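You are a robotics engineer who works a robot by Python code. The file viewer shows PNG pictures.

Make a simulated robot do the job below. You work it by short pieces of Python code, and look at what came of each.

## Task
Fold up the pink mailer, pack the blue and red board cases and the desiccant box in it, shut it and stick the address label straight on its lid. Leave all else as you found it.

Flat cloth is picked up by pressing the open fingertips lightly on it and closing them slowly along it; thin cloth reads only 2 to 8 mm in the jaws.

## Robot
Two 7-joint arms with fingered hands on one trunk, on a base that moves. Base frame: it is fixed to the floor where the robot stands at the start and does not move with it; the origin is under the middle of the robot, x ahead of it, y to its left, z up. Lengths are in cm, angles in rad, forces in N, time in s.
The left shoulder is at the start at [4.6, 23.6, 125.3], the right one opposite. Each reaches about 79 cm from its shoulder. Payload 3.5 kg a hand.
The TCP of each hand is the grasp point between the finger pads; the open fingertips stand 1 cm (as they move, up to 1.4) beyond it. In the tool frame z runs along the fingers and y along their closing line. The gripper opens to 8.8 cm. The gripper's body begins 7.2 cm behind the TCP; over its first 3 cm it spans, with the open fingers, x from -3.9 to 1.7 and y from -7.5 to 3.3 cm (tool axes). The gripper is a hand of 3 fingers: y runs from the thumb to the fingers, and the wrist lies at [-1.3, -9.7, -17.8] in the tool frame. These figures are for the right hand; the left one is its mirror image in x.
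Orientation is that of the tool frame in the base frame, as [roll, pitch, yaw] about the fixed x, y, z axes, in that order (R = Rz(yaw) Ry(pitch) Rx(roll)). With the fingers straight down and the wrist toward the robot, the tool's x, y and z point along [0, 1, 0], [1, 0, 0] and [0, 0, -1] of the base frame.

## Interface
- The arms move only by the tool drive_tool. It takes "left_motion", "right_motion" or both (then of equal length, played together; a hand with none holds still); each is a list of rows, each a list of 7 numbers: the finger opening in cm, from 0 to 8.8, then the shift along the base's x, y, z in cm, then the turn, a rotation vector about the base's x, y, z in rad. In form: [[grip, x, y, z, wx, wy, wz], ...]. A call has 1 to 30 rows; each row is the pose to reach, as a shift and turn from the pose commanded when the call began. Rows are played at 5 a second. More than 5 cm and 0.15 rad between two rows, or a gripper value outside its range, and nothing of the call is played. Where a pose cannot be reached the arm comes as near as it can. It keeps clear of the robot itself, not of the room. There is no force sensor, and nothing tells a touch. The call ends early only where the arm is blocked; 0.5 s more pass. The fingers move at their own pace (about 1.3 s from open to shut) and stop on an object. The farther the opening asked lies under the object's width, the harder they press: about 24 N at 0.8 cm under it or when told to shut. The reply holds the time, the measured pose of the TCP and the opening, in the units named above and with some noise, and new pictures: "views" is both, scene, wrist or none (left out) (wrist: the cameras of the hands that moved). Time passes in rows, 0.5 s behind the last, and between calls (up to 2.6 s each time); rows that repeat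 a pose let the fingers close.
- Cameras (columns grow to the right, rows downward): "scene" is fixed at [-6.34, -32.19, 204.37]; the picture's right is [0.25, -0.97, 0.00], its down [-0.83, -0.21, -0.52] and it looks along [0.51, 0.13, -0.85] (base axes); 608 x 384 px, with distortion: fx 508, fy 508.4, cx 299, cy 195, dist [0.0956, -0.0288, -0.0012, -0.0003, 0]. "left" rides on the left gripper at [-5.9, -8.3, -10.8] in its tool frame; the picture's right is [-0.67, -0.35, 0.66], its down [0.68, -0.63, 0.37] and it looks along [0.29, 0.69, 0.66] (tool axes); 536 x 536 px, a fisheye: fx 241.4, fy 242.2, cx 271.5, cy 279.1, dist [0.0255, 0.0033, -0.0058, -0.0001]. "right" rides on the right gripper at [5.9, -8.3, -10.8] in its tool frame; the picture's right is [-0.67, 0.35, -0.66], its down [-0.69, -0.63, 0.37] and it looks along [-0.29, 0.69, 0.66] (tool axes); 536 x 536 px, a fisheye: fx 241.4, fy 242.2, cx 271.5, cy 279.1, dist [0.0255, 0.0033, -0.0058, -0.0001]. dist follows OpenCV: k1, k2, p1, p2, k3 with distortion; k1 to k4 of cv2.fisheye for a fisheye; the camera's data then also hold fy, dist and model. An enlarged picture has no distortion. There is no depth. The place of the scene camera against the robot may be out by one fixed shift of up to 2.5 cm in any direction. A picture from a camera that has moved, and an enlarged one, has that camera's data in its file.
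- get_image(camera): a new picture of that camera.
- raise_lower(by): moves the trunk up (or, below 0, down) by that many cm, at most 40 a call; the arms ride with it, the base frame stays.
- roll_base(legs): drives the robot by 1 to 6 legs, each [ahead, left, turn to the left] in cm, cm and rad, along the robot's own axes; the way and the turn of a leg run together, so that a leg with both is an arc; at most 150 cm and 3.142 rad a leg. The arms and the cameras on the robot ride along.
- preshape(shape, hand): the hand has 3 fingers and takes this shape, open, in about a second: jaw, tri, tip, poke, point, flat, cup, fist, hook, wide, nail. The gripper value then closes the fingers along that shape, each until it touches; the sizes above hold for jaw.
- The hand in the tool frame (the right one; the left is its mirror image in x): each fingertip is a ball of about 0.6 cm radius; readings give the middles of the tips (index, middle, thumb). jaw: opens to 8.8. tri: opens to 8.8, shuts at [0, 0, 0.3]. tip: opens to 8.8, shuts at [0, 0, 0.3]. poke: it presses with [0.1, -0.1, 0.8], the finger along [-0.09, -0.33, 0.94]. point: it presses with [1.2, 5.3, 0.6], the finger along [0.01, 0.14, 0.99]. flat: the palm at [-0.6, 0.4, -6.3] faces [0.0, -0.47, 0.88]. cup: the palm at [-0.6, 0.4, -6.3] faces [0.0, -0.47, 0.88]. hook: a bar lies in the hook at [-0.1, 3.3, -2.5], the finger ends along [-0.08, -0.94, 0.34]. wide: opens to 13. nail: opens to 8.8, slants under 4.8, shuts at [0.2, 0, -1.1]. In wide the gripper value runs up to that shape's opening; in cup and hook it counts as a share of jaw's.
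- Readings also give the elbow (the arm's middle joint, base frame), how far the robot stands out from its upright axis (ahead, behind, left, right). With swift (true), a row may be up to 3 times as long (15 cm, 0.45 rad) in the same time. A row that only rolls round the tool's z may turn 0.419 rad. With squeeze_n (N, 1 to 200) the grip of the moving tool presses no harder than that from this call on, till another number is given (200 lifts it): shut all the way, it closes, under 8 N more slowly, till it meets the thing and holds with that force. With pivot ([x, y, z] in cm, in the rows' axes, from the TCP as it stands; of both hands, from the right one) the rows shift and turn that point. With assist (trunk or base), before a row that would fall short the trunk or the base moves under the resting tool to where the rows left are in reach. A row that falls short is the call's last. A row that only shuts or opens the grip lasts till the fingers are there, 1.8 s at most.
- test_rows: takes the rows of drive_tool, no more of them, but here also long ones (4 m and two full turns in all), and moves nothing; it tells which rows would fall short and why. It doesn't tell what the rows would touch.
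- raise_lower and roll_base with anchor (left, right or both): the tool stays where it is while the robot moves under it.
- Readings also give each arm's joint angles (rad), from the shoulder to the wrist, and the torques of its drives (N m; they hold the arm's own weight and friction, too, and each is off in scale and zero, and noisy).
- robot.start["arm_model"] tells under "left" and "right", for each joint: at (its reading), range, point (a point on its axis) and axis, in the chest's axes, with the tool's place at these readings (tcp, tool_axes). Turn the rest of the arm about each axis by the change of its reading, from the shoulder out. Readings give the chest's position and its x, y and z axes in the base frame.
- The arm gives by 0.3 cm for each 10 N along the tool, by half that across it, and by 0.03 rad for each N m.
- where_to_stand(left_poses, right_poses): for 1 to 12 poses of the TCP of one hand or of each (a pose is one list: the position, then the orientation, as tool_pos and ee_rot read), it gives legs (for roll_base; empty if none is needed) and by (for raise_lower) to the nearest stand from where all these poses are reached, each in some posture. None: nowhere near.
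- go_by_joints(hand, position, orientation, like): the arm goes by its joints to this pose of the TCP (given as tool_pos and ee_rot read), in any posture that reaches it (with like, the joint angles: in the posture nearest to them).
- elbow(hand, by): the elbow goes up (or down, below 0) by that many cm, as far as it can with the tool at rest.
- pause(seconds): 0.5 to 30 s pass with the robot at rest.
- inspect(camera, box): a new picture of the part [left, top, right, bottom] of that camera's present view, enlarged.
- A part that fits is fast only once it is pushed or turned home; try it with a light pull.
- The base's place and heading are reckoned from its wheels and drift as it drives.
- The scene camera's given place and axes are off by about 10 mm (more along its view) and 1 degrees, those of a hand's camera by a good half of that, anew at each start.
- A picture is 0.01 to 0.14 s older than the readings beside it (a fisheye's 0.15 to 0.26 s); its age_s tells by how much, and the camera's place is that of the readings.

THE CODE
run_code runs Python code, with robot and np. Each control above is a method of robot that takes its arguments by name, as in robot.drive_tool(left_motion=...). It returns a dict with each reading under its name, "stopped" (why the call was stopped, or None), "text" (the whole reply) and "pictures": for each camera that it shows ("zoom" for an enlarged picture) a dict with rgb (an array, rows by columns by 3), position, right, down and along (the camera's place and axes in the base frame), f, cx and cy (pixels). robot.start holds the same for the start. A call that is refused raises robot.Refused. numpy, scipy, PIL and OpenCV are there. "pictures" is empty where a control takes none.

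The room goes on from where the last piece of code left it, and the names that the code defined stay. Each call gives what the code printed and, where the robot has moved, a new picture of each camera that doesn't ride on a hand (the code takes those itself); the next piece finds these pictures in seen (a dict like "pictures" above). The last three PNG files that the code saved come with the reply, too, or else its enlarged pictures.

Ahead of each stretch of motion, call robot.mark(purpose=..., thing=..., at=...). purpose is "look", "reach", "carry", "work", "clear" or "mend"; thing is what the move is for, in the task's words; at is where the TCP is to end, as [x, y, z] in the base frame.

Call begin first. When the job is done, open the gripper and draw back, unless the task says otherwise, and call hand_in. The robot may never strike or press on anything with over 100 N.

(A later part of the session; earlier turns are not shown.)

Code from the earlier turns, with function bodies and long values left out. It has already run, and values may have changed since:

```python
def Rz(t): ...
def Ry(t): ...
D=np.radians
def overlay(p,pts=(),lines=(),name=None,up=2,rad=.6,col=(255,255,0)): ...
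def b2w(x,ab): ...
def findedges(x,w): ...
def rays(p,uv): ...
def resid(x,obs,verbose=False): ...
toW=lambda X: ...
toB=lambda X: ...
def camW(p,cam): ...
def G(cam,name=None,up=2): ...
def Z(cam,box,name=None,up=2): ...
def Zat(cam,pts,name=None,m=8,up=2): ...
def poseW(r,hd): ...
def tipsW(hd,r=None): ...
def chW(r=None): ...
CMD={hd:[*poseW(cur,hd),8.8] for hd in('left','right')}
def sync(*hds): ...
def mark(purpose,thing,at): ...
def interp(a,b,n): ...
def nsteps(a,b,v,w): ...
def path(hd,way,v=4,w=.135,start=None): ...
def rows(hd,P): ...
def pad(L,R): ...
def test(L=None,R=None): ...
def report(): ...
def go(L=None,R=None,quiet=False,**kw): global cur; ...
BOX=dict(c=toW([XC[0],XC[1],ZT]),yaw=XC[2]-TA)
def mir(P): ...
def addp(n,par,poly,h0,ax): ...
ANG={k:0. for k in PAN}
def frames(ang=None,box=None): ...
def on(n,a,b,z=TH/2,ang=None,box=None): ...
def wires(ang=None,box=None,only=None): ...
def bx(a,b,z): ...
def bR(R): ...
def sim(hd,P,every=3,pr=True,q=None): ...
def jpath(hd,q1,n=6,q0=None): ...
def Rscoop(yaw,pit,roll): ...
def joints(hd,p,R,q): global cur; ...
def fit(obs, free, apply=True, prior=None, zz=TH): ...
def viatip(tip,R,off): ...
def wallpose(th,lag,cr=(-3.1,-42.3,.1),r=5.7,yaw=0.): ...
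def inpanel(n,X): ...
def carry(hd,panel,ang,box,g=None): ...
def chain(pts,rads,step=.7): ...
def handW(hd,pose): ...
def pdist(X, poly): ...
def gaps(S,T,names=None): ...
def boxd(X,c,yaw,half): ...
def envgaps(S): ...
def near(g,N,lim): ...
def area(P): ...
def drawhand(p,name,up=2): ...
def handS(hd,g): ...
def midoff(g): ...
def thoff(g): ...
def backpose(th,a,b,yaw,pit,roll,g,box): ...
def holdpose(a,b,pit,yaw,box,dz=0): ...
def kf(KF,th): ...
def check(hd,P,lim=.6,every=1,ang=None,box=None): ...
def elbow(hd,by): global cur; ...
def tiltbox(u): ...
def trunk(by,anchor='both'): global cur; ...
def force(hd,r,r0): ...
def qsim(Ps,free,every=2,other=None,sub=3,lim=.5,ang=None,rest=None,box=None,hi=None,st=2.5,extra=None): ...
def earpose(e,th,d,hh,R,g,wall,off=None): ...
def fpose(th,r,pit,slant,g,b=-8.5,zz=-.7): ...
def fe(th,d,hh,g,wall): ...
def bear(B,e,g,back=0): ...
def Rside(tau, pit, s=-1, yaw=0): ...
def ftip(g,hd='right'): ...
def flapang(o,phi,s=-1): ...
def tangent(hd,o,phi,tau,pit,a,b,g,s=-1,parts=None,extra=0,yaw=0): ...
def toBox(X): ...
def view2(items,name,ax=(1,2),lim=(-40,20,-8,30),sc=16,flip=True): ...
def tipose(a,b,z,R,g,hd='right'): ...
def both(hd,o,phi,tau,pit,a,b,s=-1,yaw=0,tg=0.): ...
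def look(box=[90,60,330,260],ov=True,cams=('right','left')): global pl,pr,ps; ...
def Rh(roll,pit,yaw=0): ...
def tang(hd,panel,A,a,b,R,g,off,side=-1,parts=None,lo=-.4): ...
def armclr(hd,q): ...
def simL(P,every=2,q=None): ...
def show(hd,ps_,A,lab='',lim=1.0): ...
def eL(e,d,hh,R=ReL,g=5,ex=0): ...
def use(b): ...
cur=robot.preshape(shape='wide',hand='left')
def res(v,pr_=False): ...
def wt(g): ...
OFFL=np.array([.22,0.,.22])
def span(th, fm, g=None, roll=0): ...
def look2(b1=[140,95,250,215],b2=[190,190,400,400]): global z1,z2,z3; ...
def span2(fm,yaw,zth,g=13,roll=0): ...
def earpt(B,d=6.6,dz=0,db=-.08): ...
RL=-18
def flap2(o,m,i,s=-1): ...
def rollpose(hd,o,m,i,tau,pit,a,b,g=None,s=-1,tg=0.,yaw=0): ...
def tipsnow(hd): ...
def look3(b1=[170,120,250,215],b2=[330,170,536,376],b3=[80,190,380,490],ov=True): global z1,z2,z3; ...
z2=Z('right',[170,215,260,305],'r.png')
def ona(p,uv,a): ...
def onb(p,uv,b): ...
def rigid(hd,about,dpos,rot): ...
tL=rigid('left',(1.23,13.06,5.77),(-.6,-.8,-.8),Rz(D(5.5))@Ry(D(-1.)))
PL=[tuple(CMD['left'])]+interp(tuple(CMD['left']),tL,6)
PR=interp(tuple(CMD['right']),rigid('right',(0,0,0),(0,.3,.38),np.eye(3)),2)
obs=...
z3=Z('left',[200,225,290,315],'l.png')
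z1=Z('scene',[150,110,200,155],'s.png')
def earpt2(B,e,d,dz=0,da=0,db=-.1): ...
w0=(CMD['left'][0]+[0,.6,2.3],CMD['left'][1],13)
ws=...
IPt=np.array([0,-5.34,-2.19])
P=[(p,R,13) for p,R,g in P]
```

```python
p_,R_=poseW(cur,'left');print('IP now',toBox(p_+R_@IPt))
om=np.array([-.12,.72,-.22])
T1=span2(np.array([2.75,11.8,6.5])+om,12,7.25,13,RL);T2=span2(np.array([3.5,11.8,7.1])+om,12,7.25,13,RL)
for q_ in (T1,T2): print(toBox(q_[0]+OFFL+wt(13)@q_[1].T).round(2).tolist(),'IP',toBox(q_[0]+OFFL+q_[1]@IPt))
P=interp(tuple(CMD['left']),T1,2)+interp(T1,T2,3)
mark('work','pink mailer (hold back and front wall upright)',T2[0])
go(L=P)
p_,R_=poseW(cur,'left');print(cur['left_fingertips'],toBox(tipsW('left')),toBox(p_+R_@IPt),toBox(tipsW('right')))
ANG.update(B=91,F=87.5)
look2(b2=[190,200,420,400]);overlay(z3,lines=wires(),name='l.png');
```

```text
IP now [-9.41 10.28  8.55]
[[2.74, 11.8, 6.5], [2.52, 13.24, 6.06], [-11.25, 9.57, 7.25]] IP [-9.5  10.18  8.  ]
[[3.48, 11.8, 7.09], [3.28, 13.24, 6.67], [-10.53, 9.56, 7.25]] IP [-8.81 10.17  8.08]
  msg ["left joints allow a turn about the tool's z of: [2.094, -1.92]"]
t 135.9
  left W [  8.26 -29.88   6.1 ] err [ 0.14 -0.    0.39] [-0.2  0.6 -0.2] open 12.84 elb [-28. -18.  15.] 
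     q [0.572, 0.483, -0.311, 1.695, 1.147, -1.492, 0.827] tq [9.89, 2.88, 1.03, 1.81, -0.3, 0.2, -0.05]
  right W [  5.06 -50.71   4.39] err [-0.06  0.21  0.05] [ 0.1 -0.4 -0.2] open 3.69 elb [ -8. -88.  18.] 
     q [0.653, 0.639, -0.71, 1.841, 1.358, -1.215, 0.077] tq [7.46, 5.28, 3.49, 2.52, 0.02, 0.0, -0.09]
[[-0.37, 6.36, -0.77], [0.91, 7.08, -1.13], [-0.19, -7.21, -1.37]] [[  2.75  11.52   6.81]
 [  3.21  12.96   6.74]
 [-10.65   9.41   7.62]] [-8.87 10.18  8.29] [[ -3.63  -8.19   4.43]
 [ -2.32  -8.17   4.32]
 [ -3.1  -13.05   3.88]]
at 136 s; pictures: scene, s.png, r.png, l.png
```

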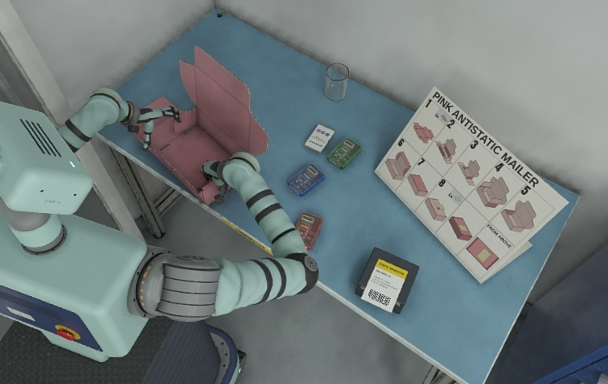

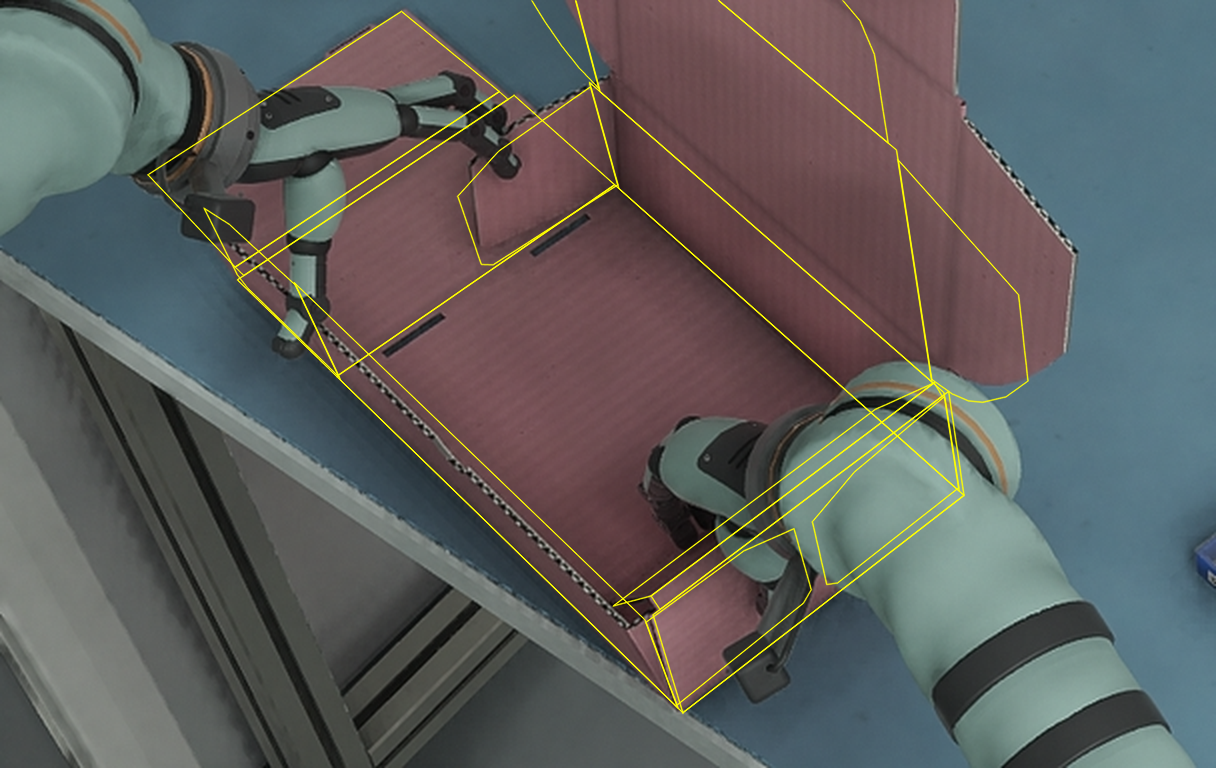

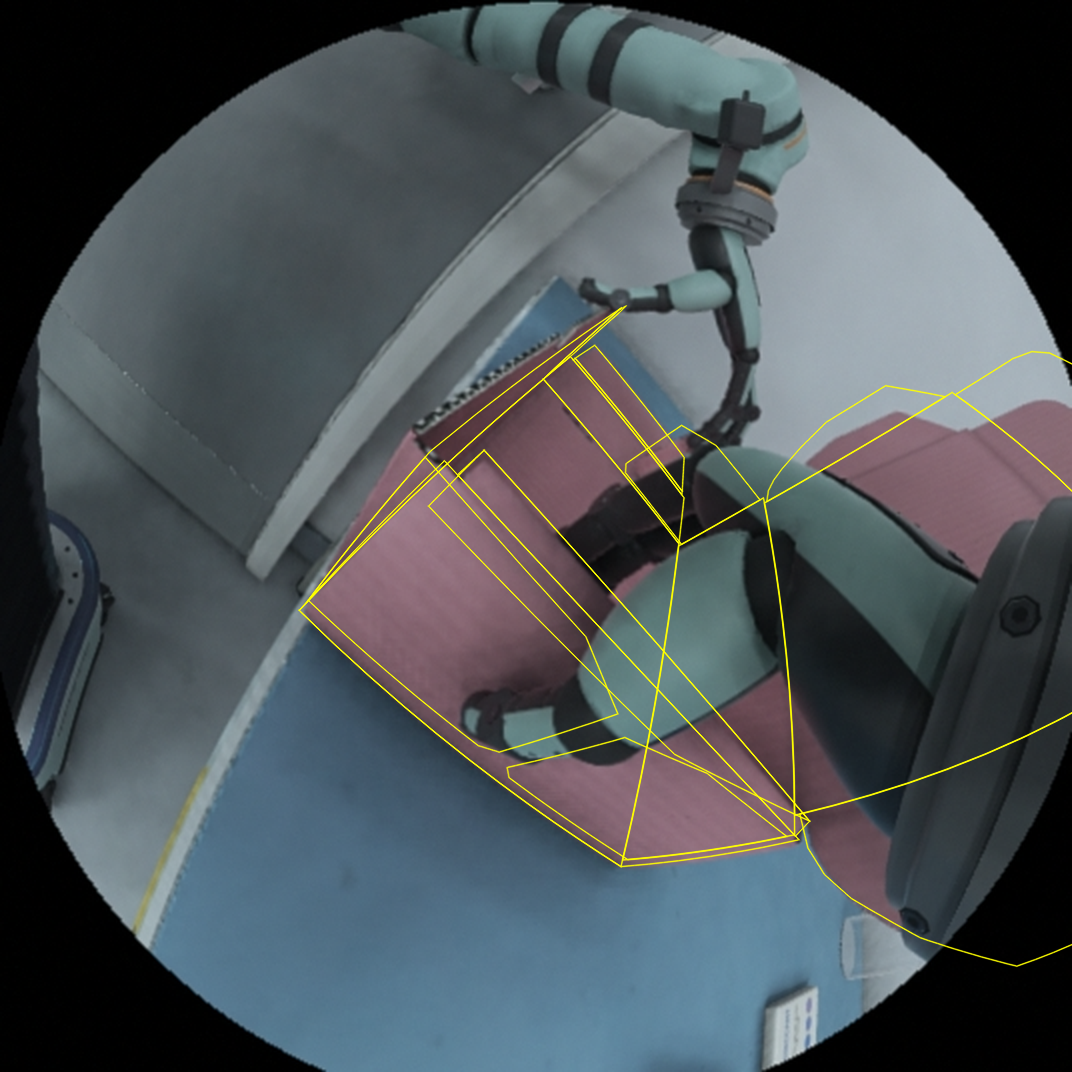

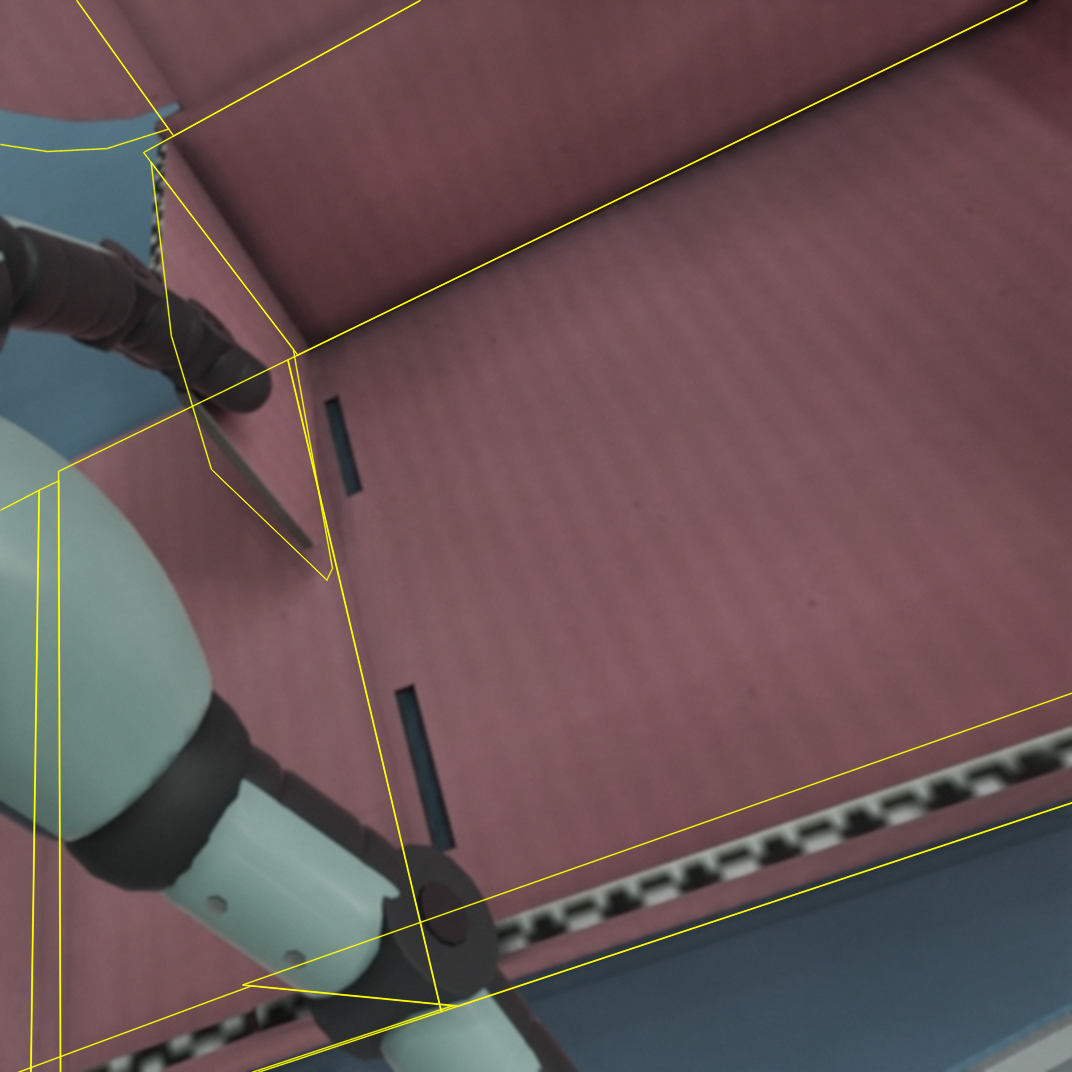

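```python
ANG.update(F=83,B=82.7)
T3=span2(np.array([2.75,11.8,5.85])+om,12,7.95,13,RL)
PL=interp(tuple(CMD['left']),T3,4)
r0=tuple(CMD['right']);PR=[r0]*3
for g,db,dz in((3.3,-.3,-.2),(2.9,-.5,-.3),(2.5,-.7,-.4),(2.1,-.85,-.45),(2.1,-.85,-.45),(2.1,-.85,-.45)):
    PR.append((r0[0]+Rz(BOX['yaw'])@[0,db,dz],r0[1],g))
mark('work','pink mailer (right inner wall)',PR[-1][0])
go(L=[(p,R,13) for p,R,g in PL],R=PR,squeeze_n=25)
print(cur['left_fingertips'],toBox(tipsW('left')),cur['right_fingertips'],toBox(tipsW('right')))
look2(b2=[330,130,536,376]);overlay(z3,lines=wires(),name='l.png');
```

```text
msg ["left joints allow a turn about the tool's z of: [1.745, -1.396]", "right joints allow a turn about the tool's z of: [1.745, -4.189]"]
t 138.2
  left W [  7.58 -29.7    5.45] err [ 0.26  0.05 -0.  ] [ 0.  -0.4  0.2] open 12.9 elb [-27. -18.  15.] 
     q [0.616, 0.482, -0.321, 1.648, 1.236, -1.63, 0.908] tq [10.33, 3.58, 1.85, 3.53, 0.06, 0.2, 0.04]
  right W [  5.02 -51.56   4.13] err [0.04 0.2  0.24] [-0.  -0.1 -0.1] open 2.86 elb [ -8. -89.  17.] 
     q [0.634, 0.656, -0.705, 1.852, 1.368, -1.203, 0.058] tq [4.64, 7.67, 1.72, 1.27, -0.2, -1.24, -0.13]
[[-0.55, 6.96, -1.23], [1.02, 7.1, -1.11], [0.03, -7.15, -1.32]] [[  2.73  11.73   5.79]
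 [  2.51  13.17   5.17]
 [-11.11   9.67   7.7 ]] [[0.3, 2.22, 0.3], [-0.94, 2.22, 0.25], [0.01, -1.82, 0.21]] [[ -3.4   -9.22   4.06]
 [ -2.16  -9.19   4.11]
 [ -2.99 -13.24   3.73]]
at 138 s; pictures: scene, s.png, r.png, l.png
```

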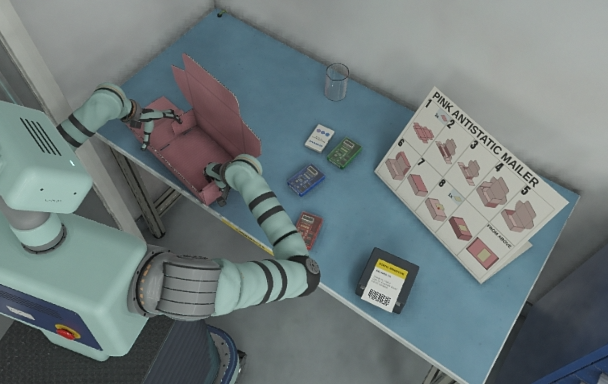

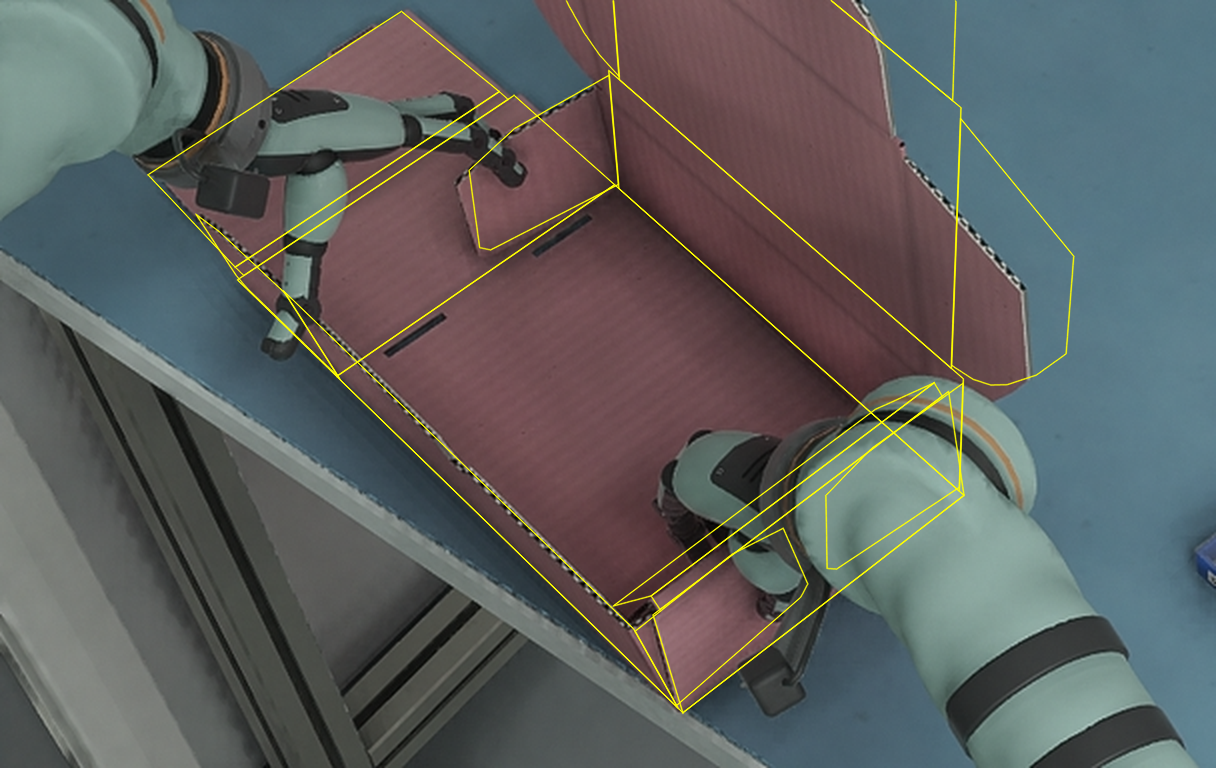

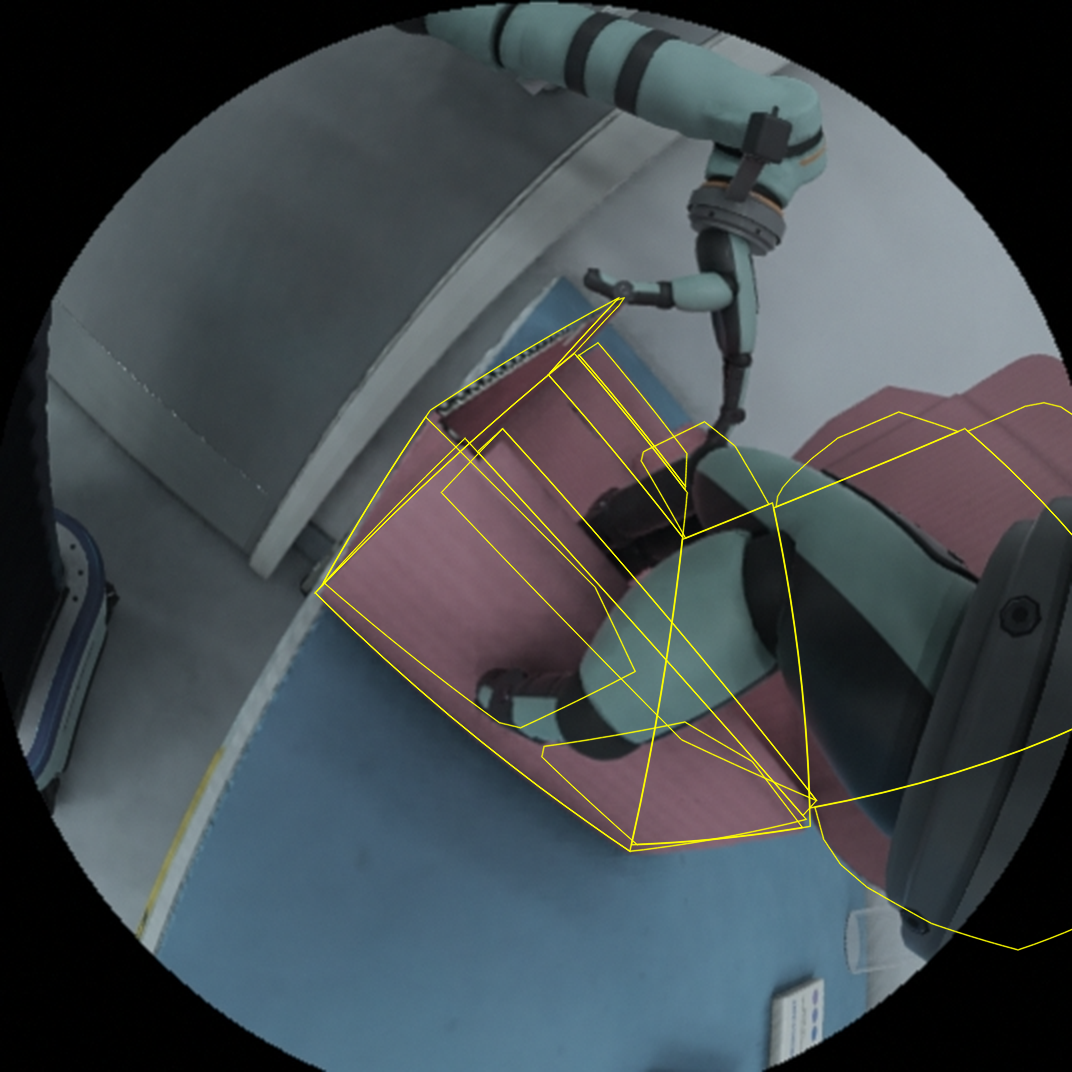

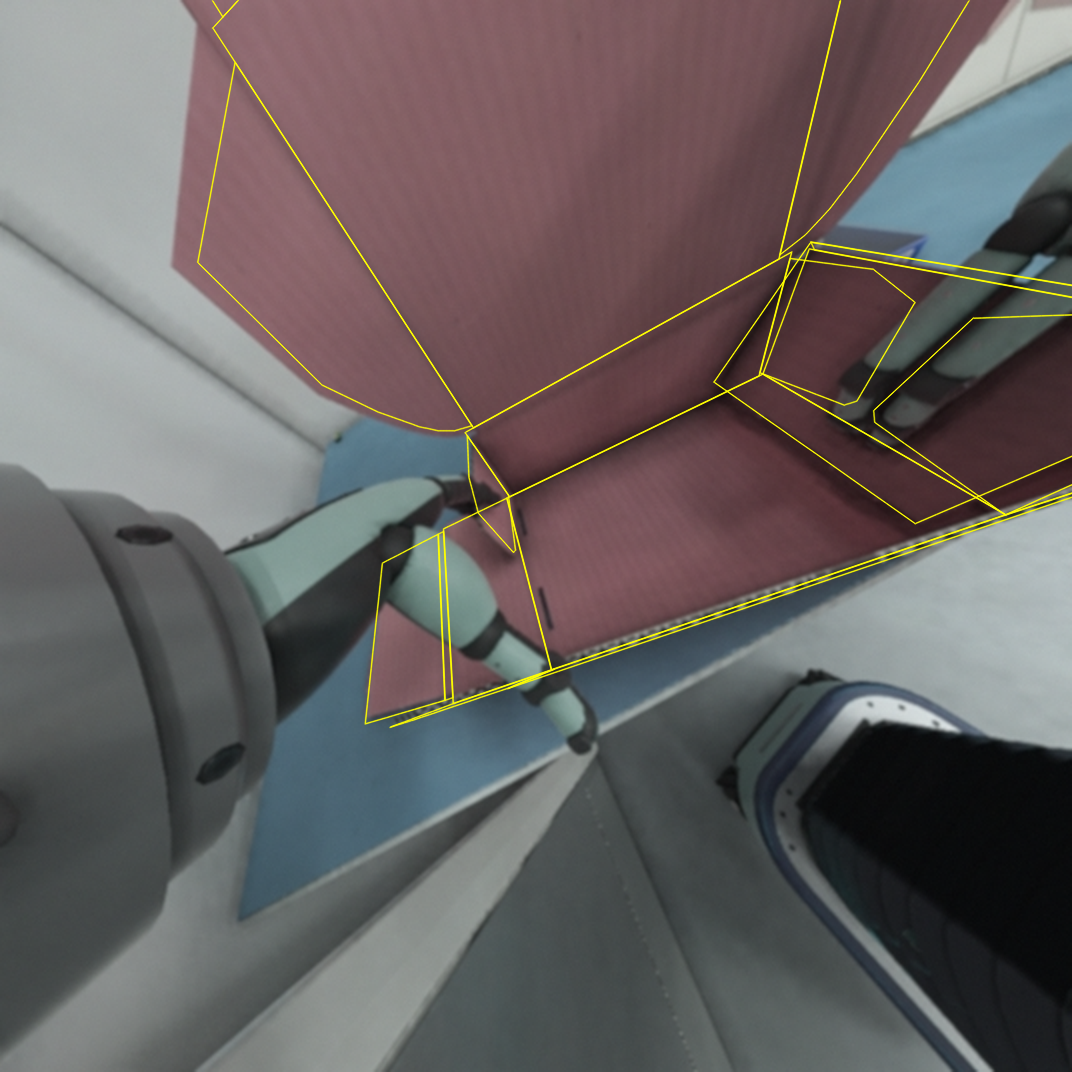

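```python
ANG['B']=90
look3(ov=False)
print(report())
print(tipsnow('right'))
print(tipsnow('left'))
```

```text
left W [  7.58 -29.7    5.45] err [ 0.26  0.05 -0.  ] [ 0.  -0.4  0.2] open 12.9 elb [-27. -18.  15.] 
     q [0.616, 0.482, -0.321, 1.648, 1.236, -1.63, 0.908] tq [10.33, 3.58, 1.85, 3.53, 0.06, 0.2, 0.04]
  right W [  5.02 -51.56   4.13] err [0.04 0.2  0.24] [-0.  -0.1 -0.1] open 2.86 elb [ -8. -89.  17.] 
     q [0.634, 0.656, -0.705, 1.852, 1.368, -1.203, 0.058] tq [4.64, 7.67, 1.72, 1.27, -0.2, -1.24, -0.13]
None
[[  4.97 -49.48   3.8 ]
 [  6.35 -49.69   3.8 ]
 [  4.74 -53.54   3.5 ]]
[[ 14.72 -29.89   5.8 ]
 [ 14.68 -28.41   5.2 ]
 [  0.74 -29.55   7.8 ]]
at 138 s; pictures: scene, s.png, l.png, r.png
```

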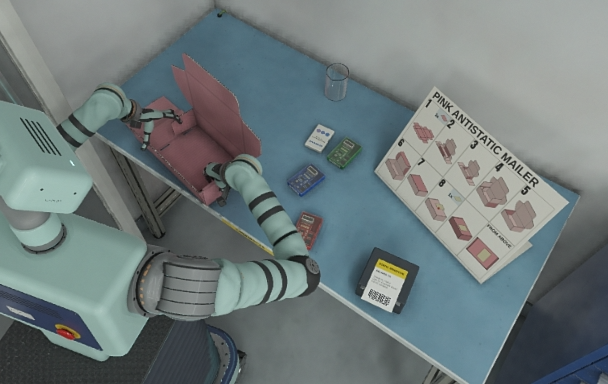

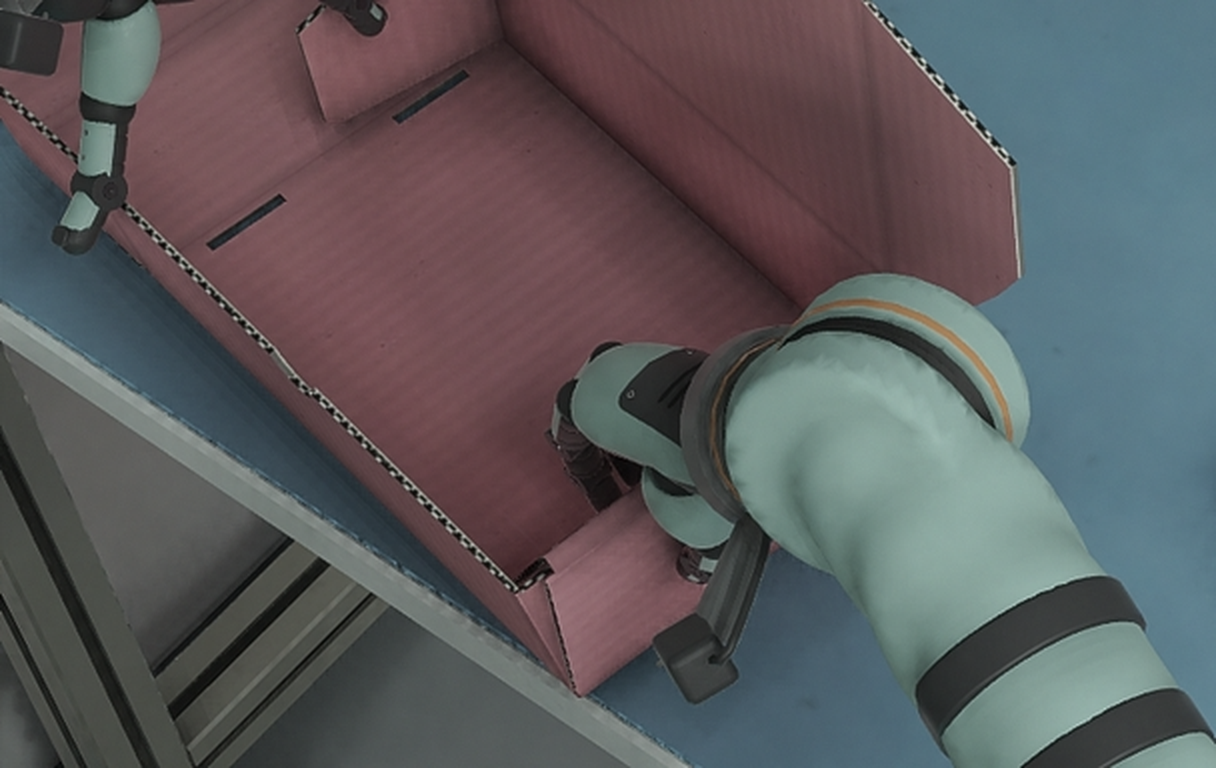

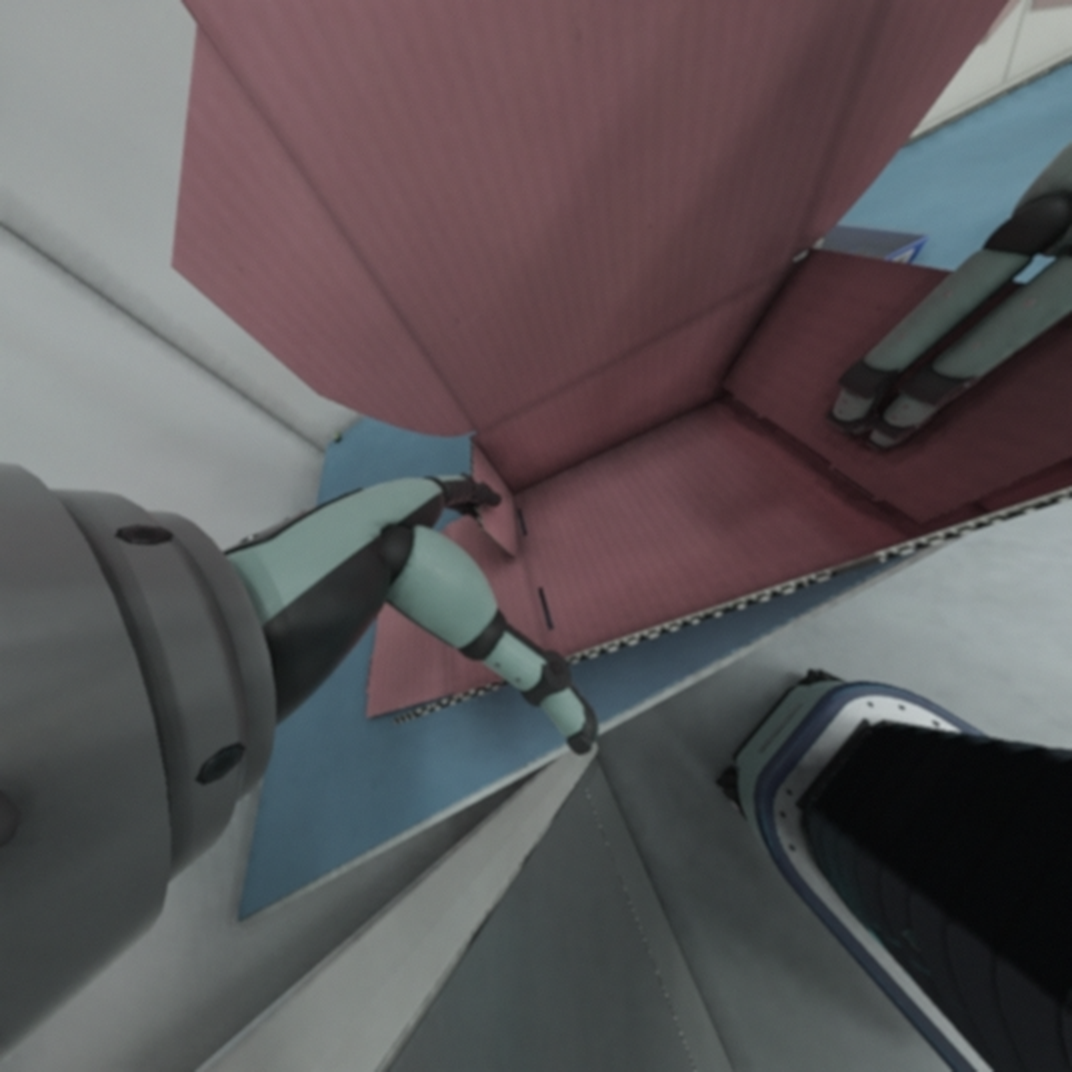

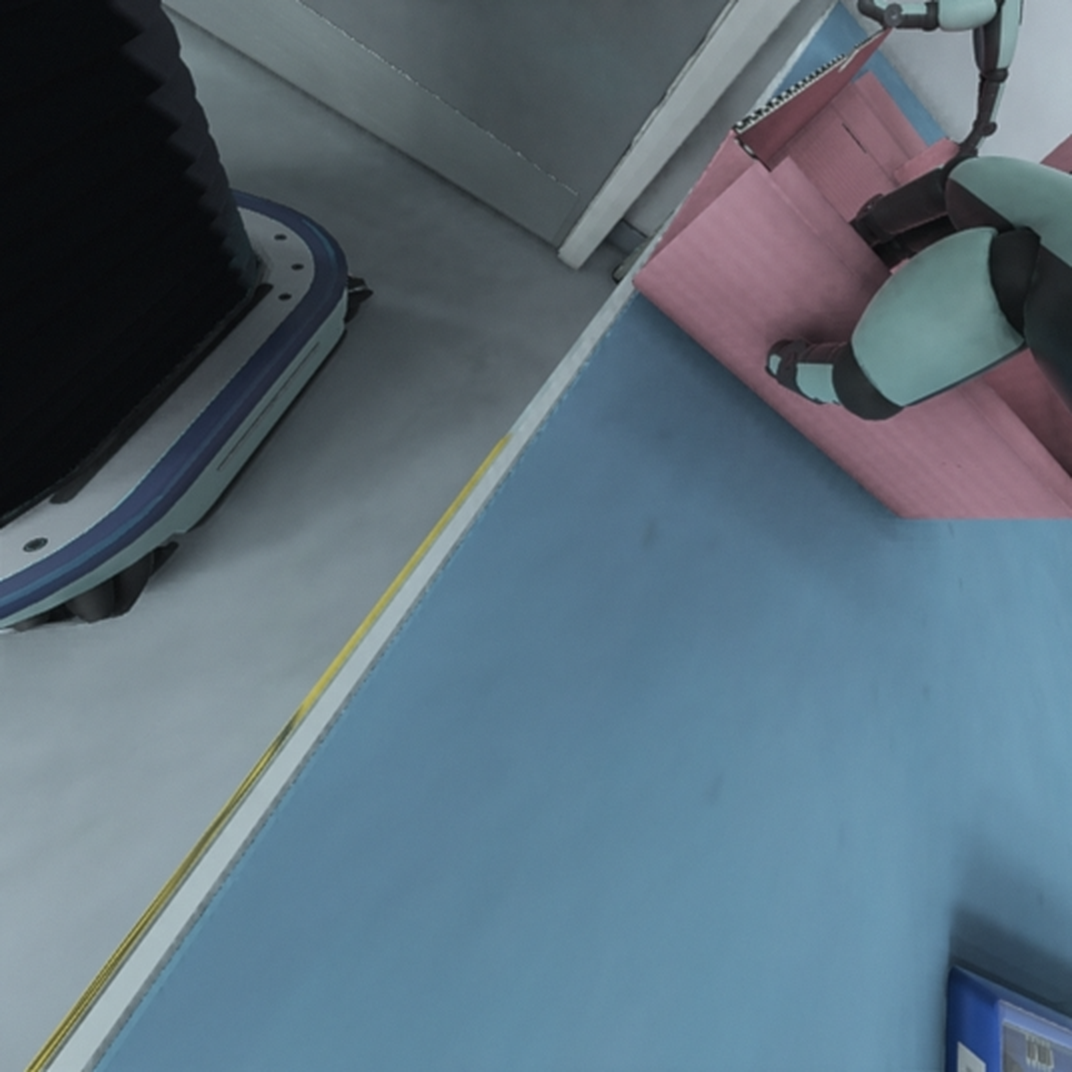

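```python
z3=Z('left',[340,100,536,296],'l.png')
z2=Z('right',[300,20,470,190],'r.png')
z1=Z('scene',[180,170,240,215],'s.png')
print(z3['rgb'].shape,z2['rgb'].shape,z1['rgb'].shape)
```

```text
(536, 536, 3) (536, 536, 3) (384, 608, 3)
at 138 s; pictures: l.png, r.png, s.png
```

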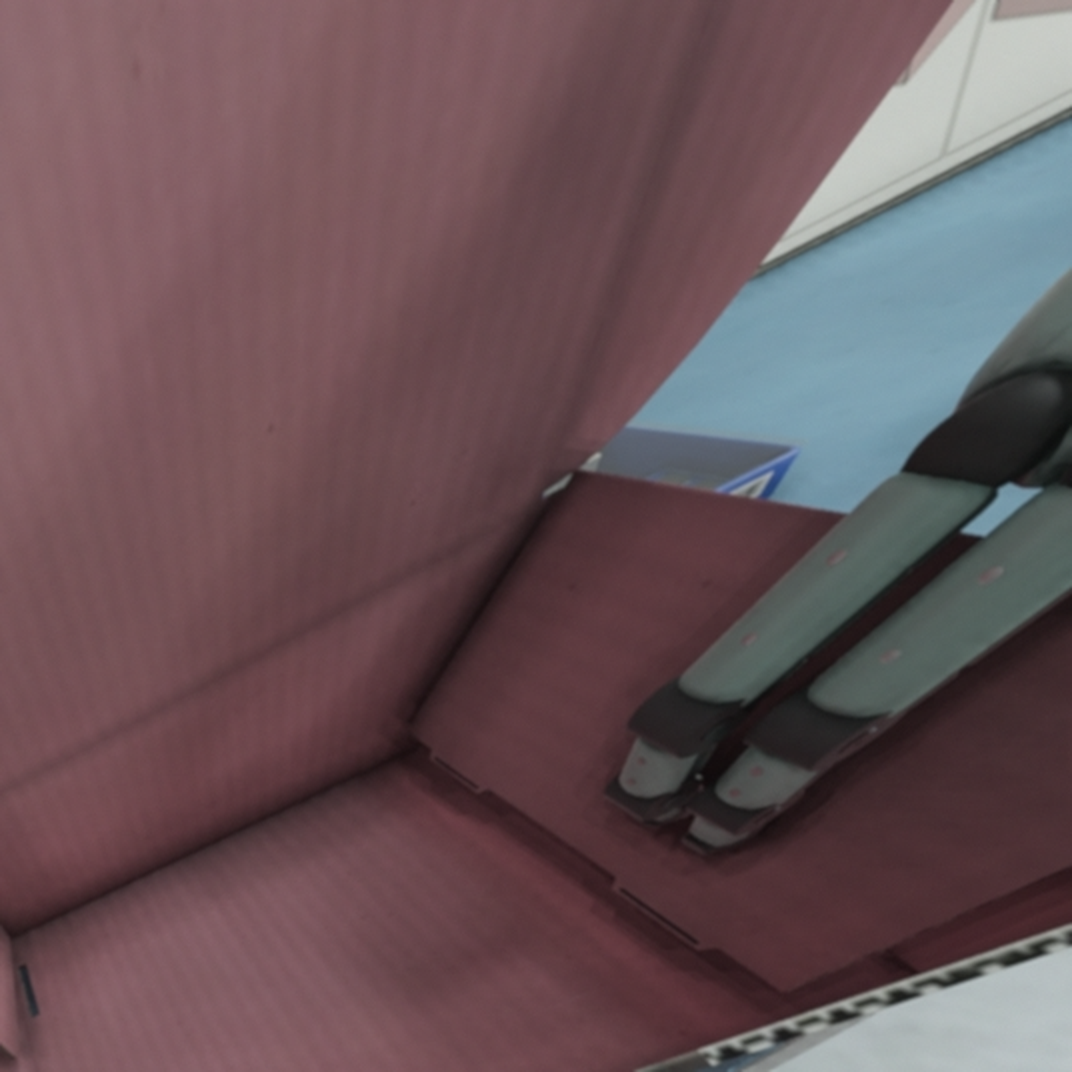

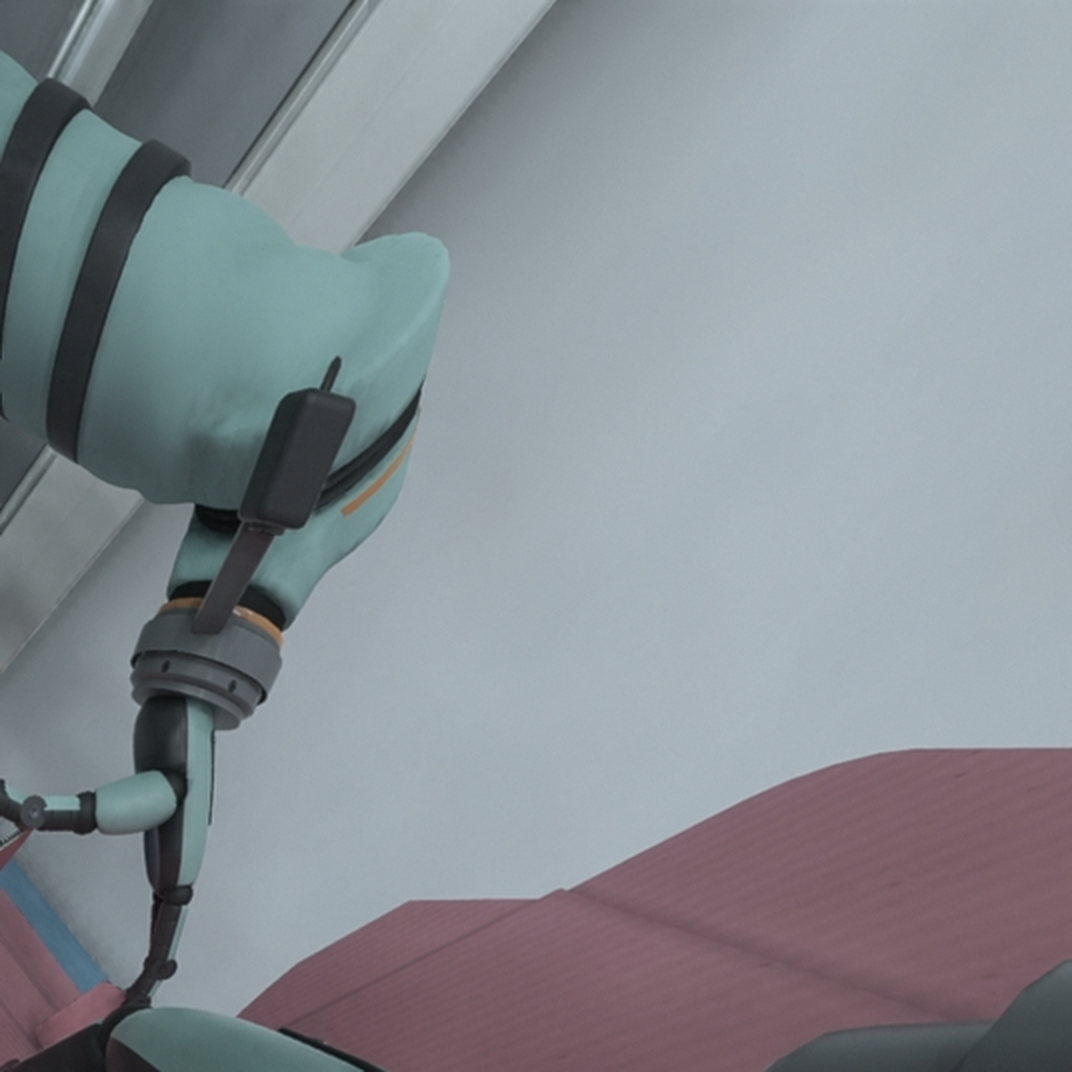

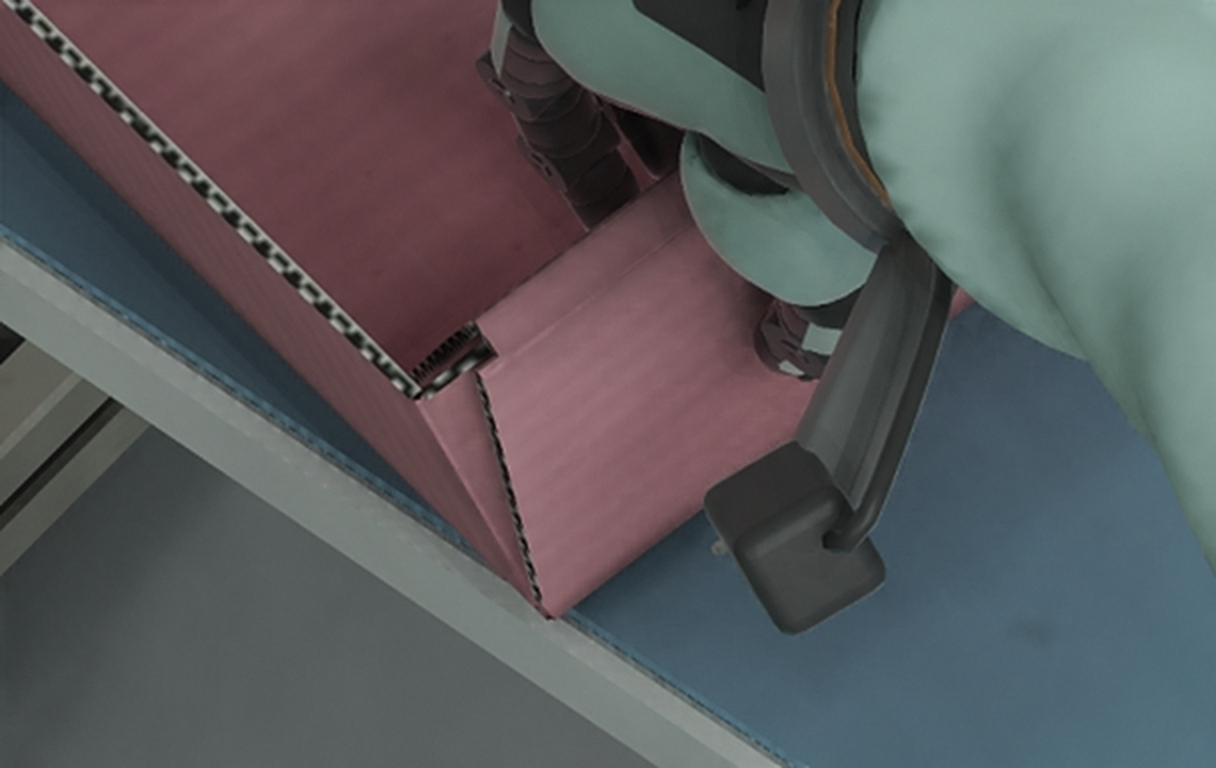

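```python
r0=dict(cur)
p,R,g=CMD['right']
e_b=bx(0,1,0)-bx(0,0,0)
p1=p-0.55*e_b+np.array([0,0,-0.35])
mark('work','pink mailer: right inner wall',p1)
P=[(p+(p1-p)*k/5,R,g+(0.9-g)*k/5) for k in range(1,6)]
go(R=P)
print(force('right',cur,r0))
print(toBox(tipsnow('right')))
z3=Z('left',[340,100,536,296],'l.png')
z2=Z('right',[300,20,536,256],'r.png')
z1=Z('scene',[180,170,240,215],'s.png')
```

```text
msg ["right joints allow a turn about the tool's z of: [1.745, -4.189]"]
t 139.7
  left W [  7.56 -29.73   5.42] err [ 0.24  0.01 -0.03] [ 0.2 -0.4  0.1] open 13.01 elb [-27. -18.  15.] 
     q [0.618, 0.48, -0.323, 1.648, 1.236, -1.634, 0.913] tq [11.08, 3.56, 2.25, 3.01, -0.15, -0.02, 0.09]
  right W [  4.84 -51.98   3.86] err [-0.04  0.33  0.32] [ 0.4 -0.1 -0.1] open 2.81 elb [ -8. -90.  17.] 
     q [0.613, 0.661, -0.686, 1.861, 1.374, -1.21, 0.045] tq [2.76, 10.19, 0.99, 0.49, -0.49, -2.0, -0.29]
[1.75 6.62 0.47]
[[ -3.6  -10.09   3.4 ]
 [ -2.04  -9.96   3.4 ]
 [ -2.94 -13.89   3.2 ]]
at 140 s; pictures: scene, l.png, r.png, s.png
```

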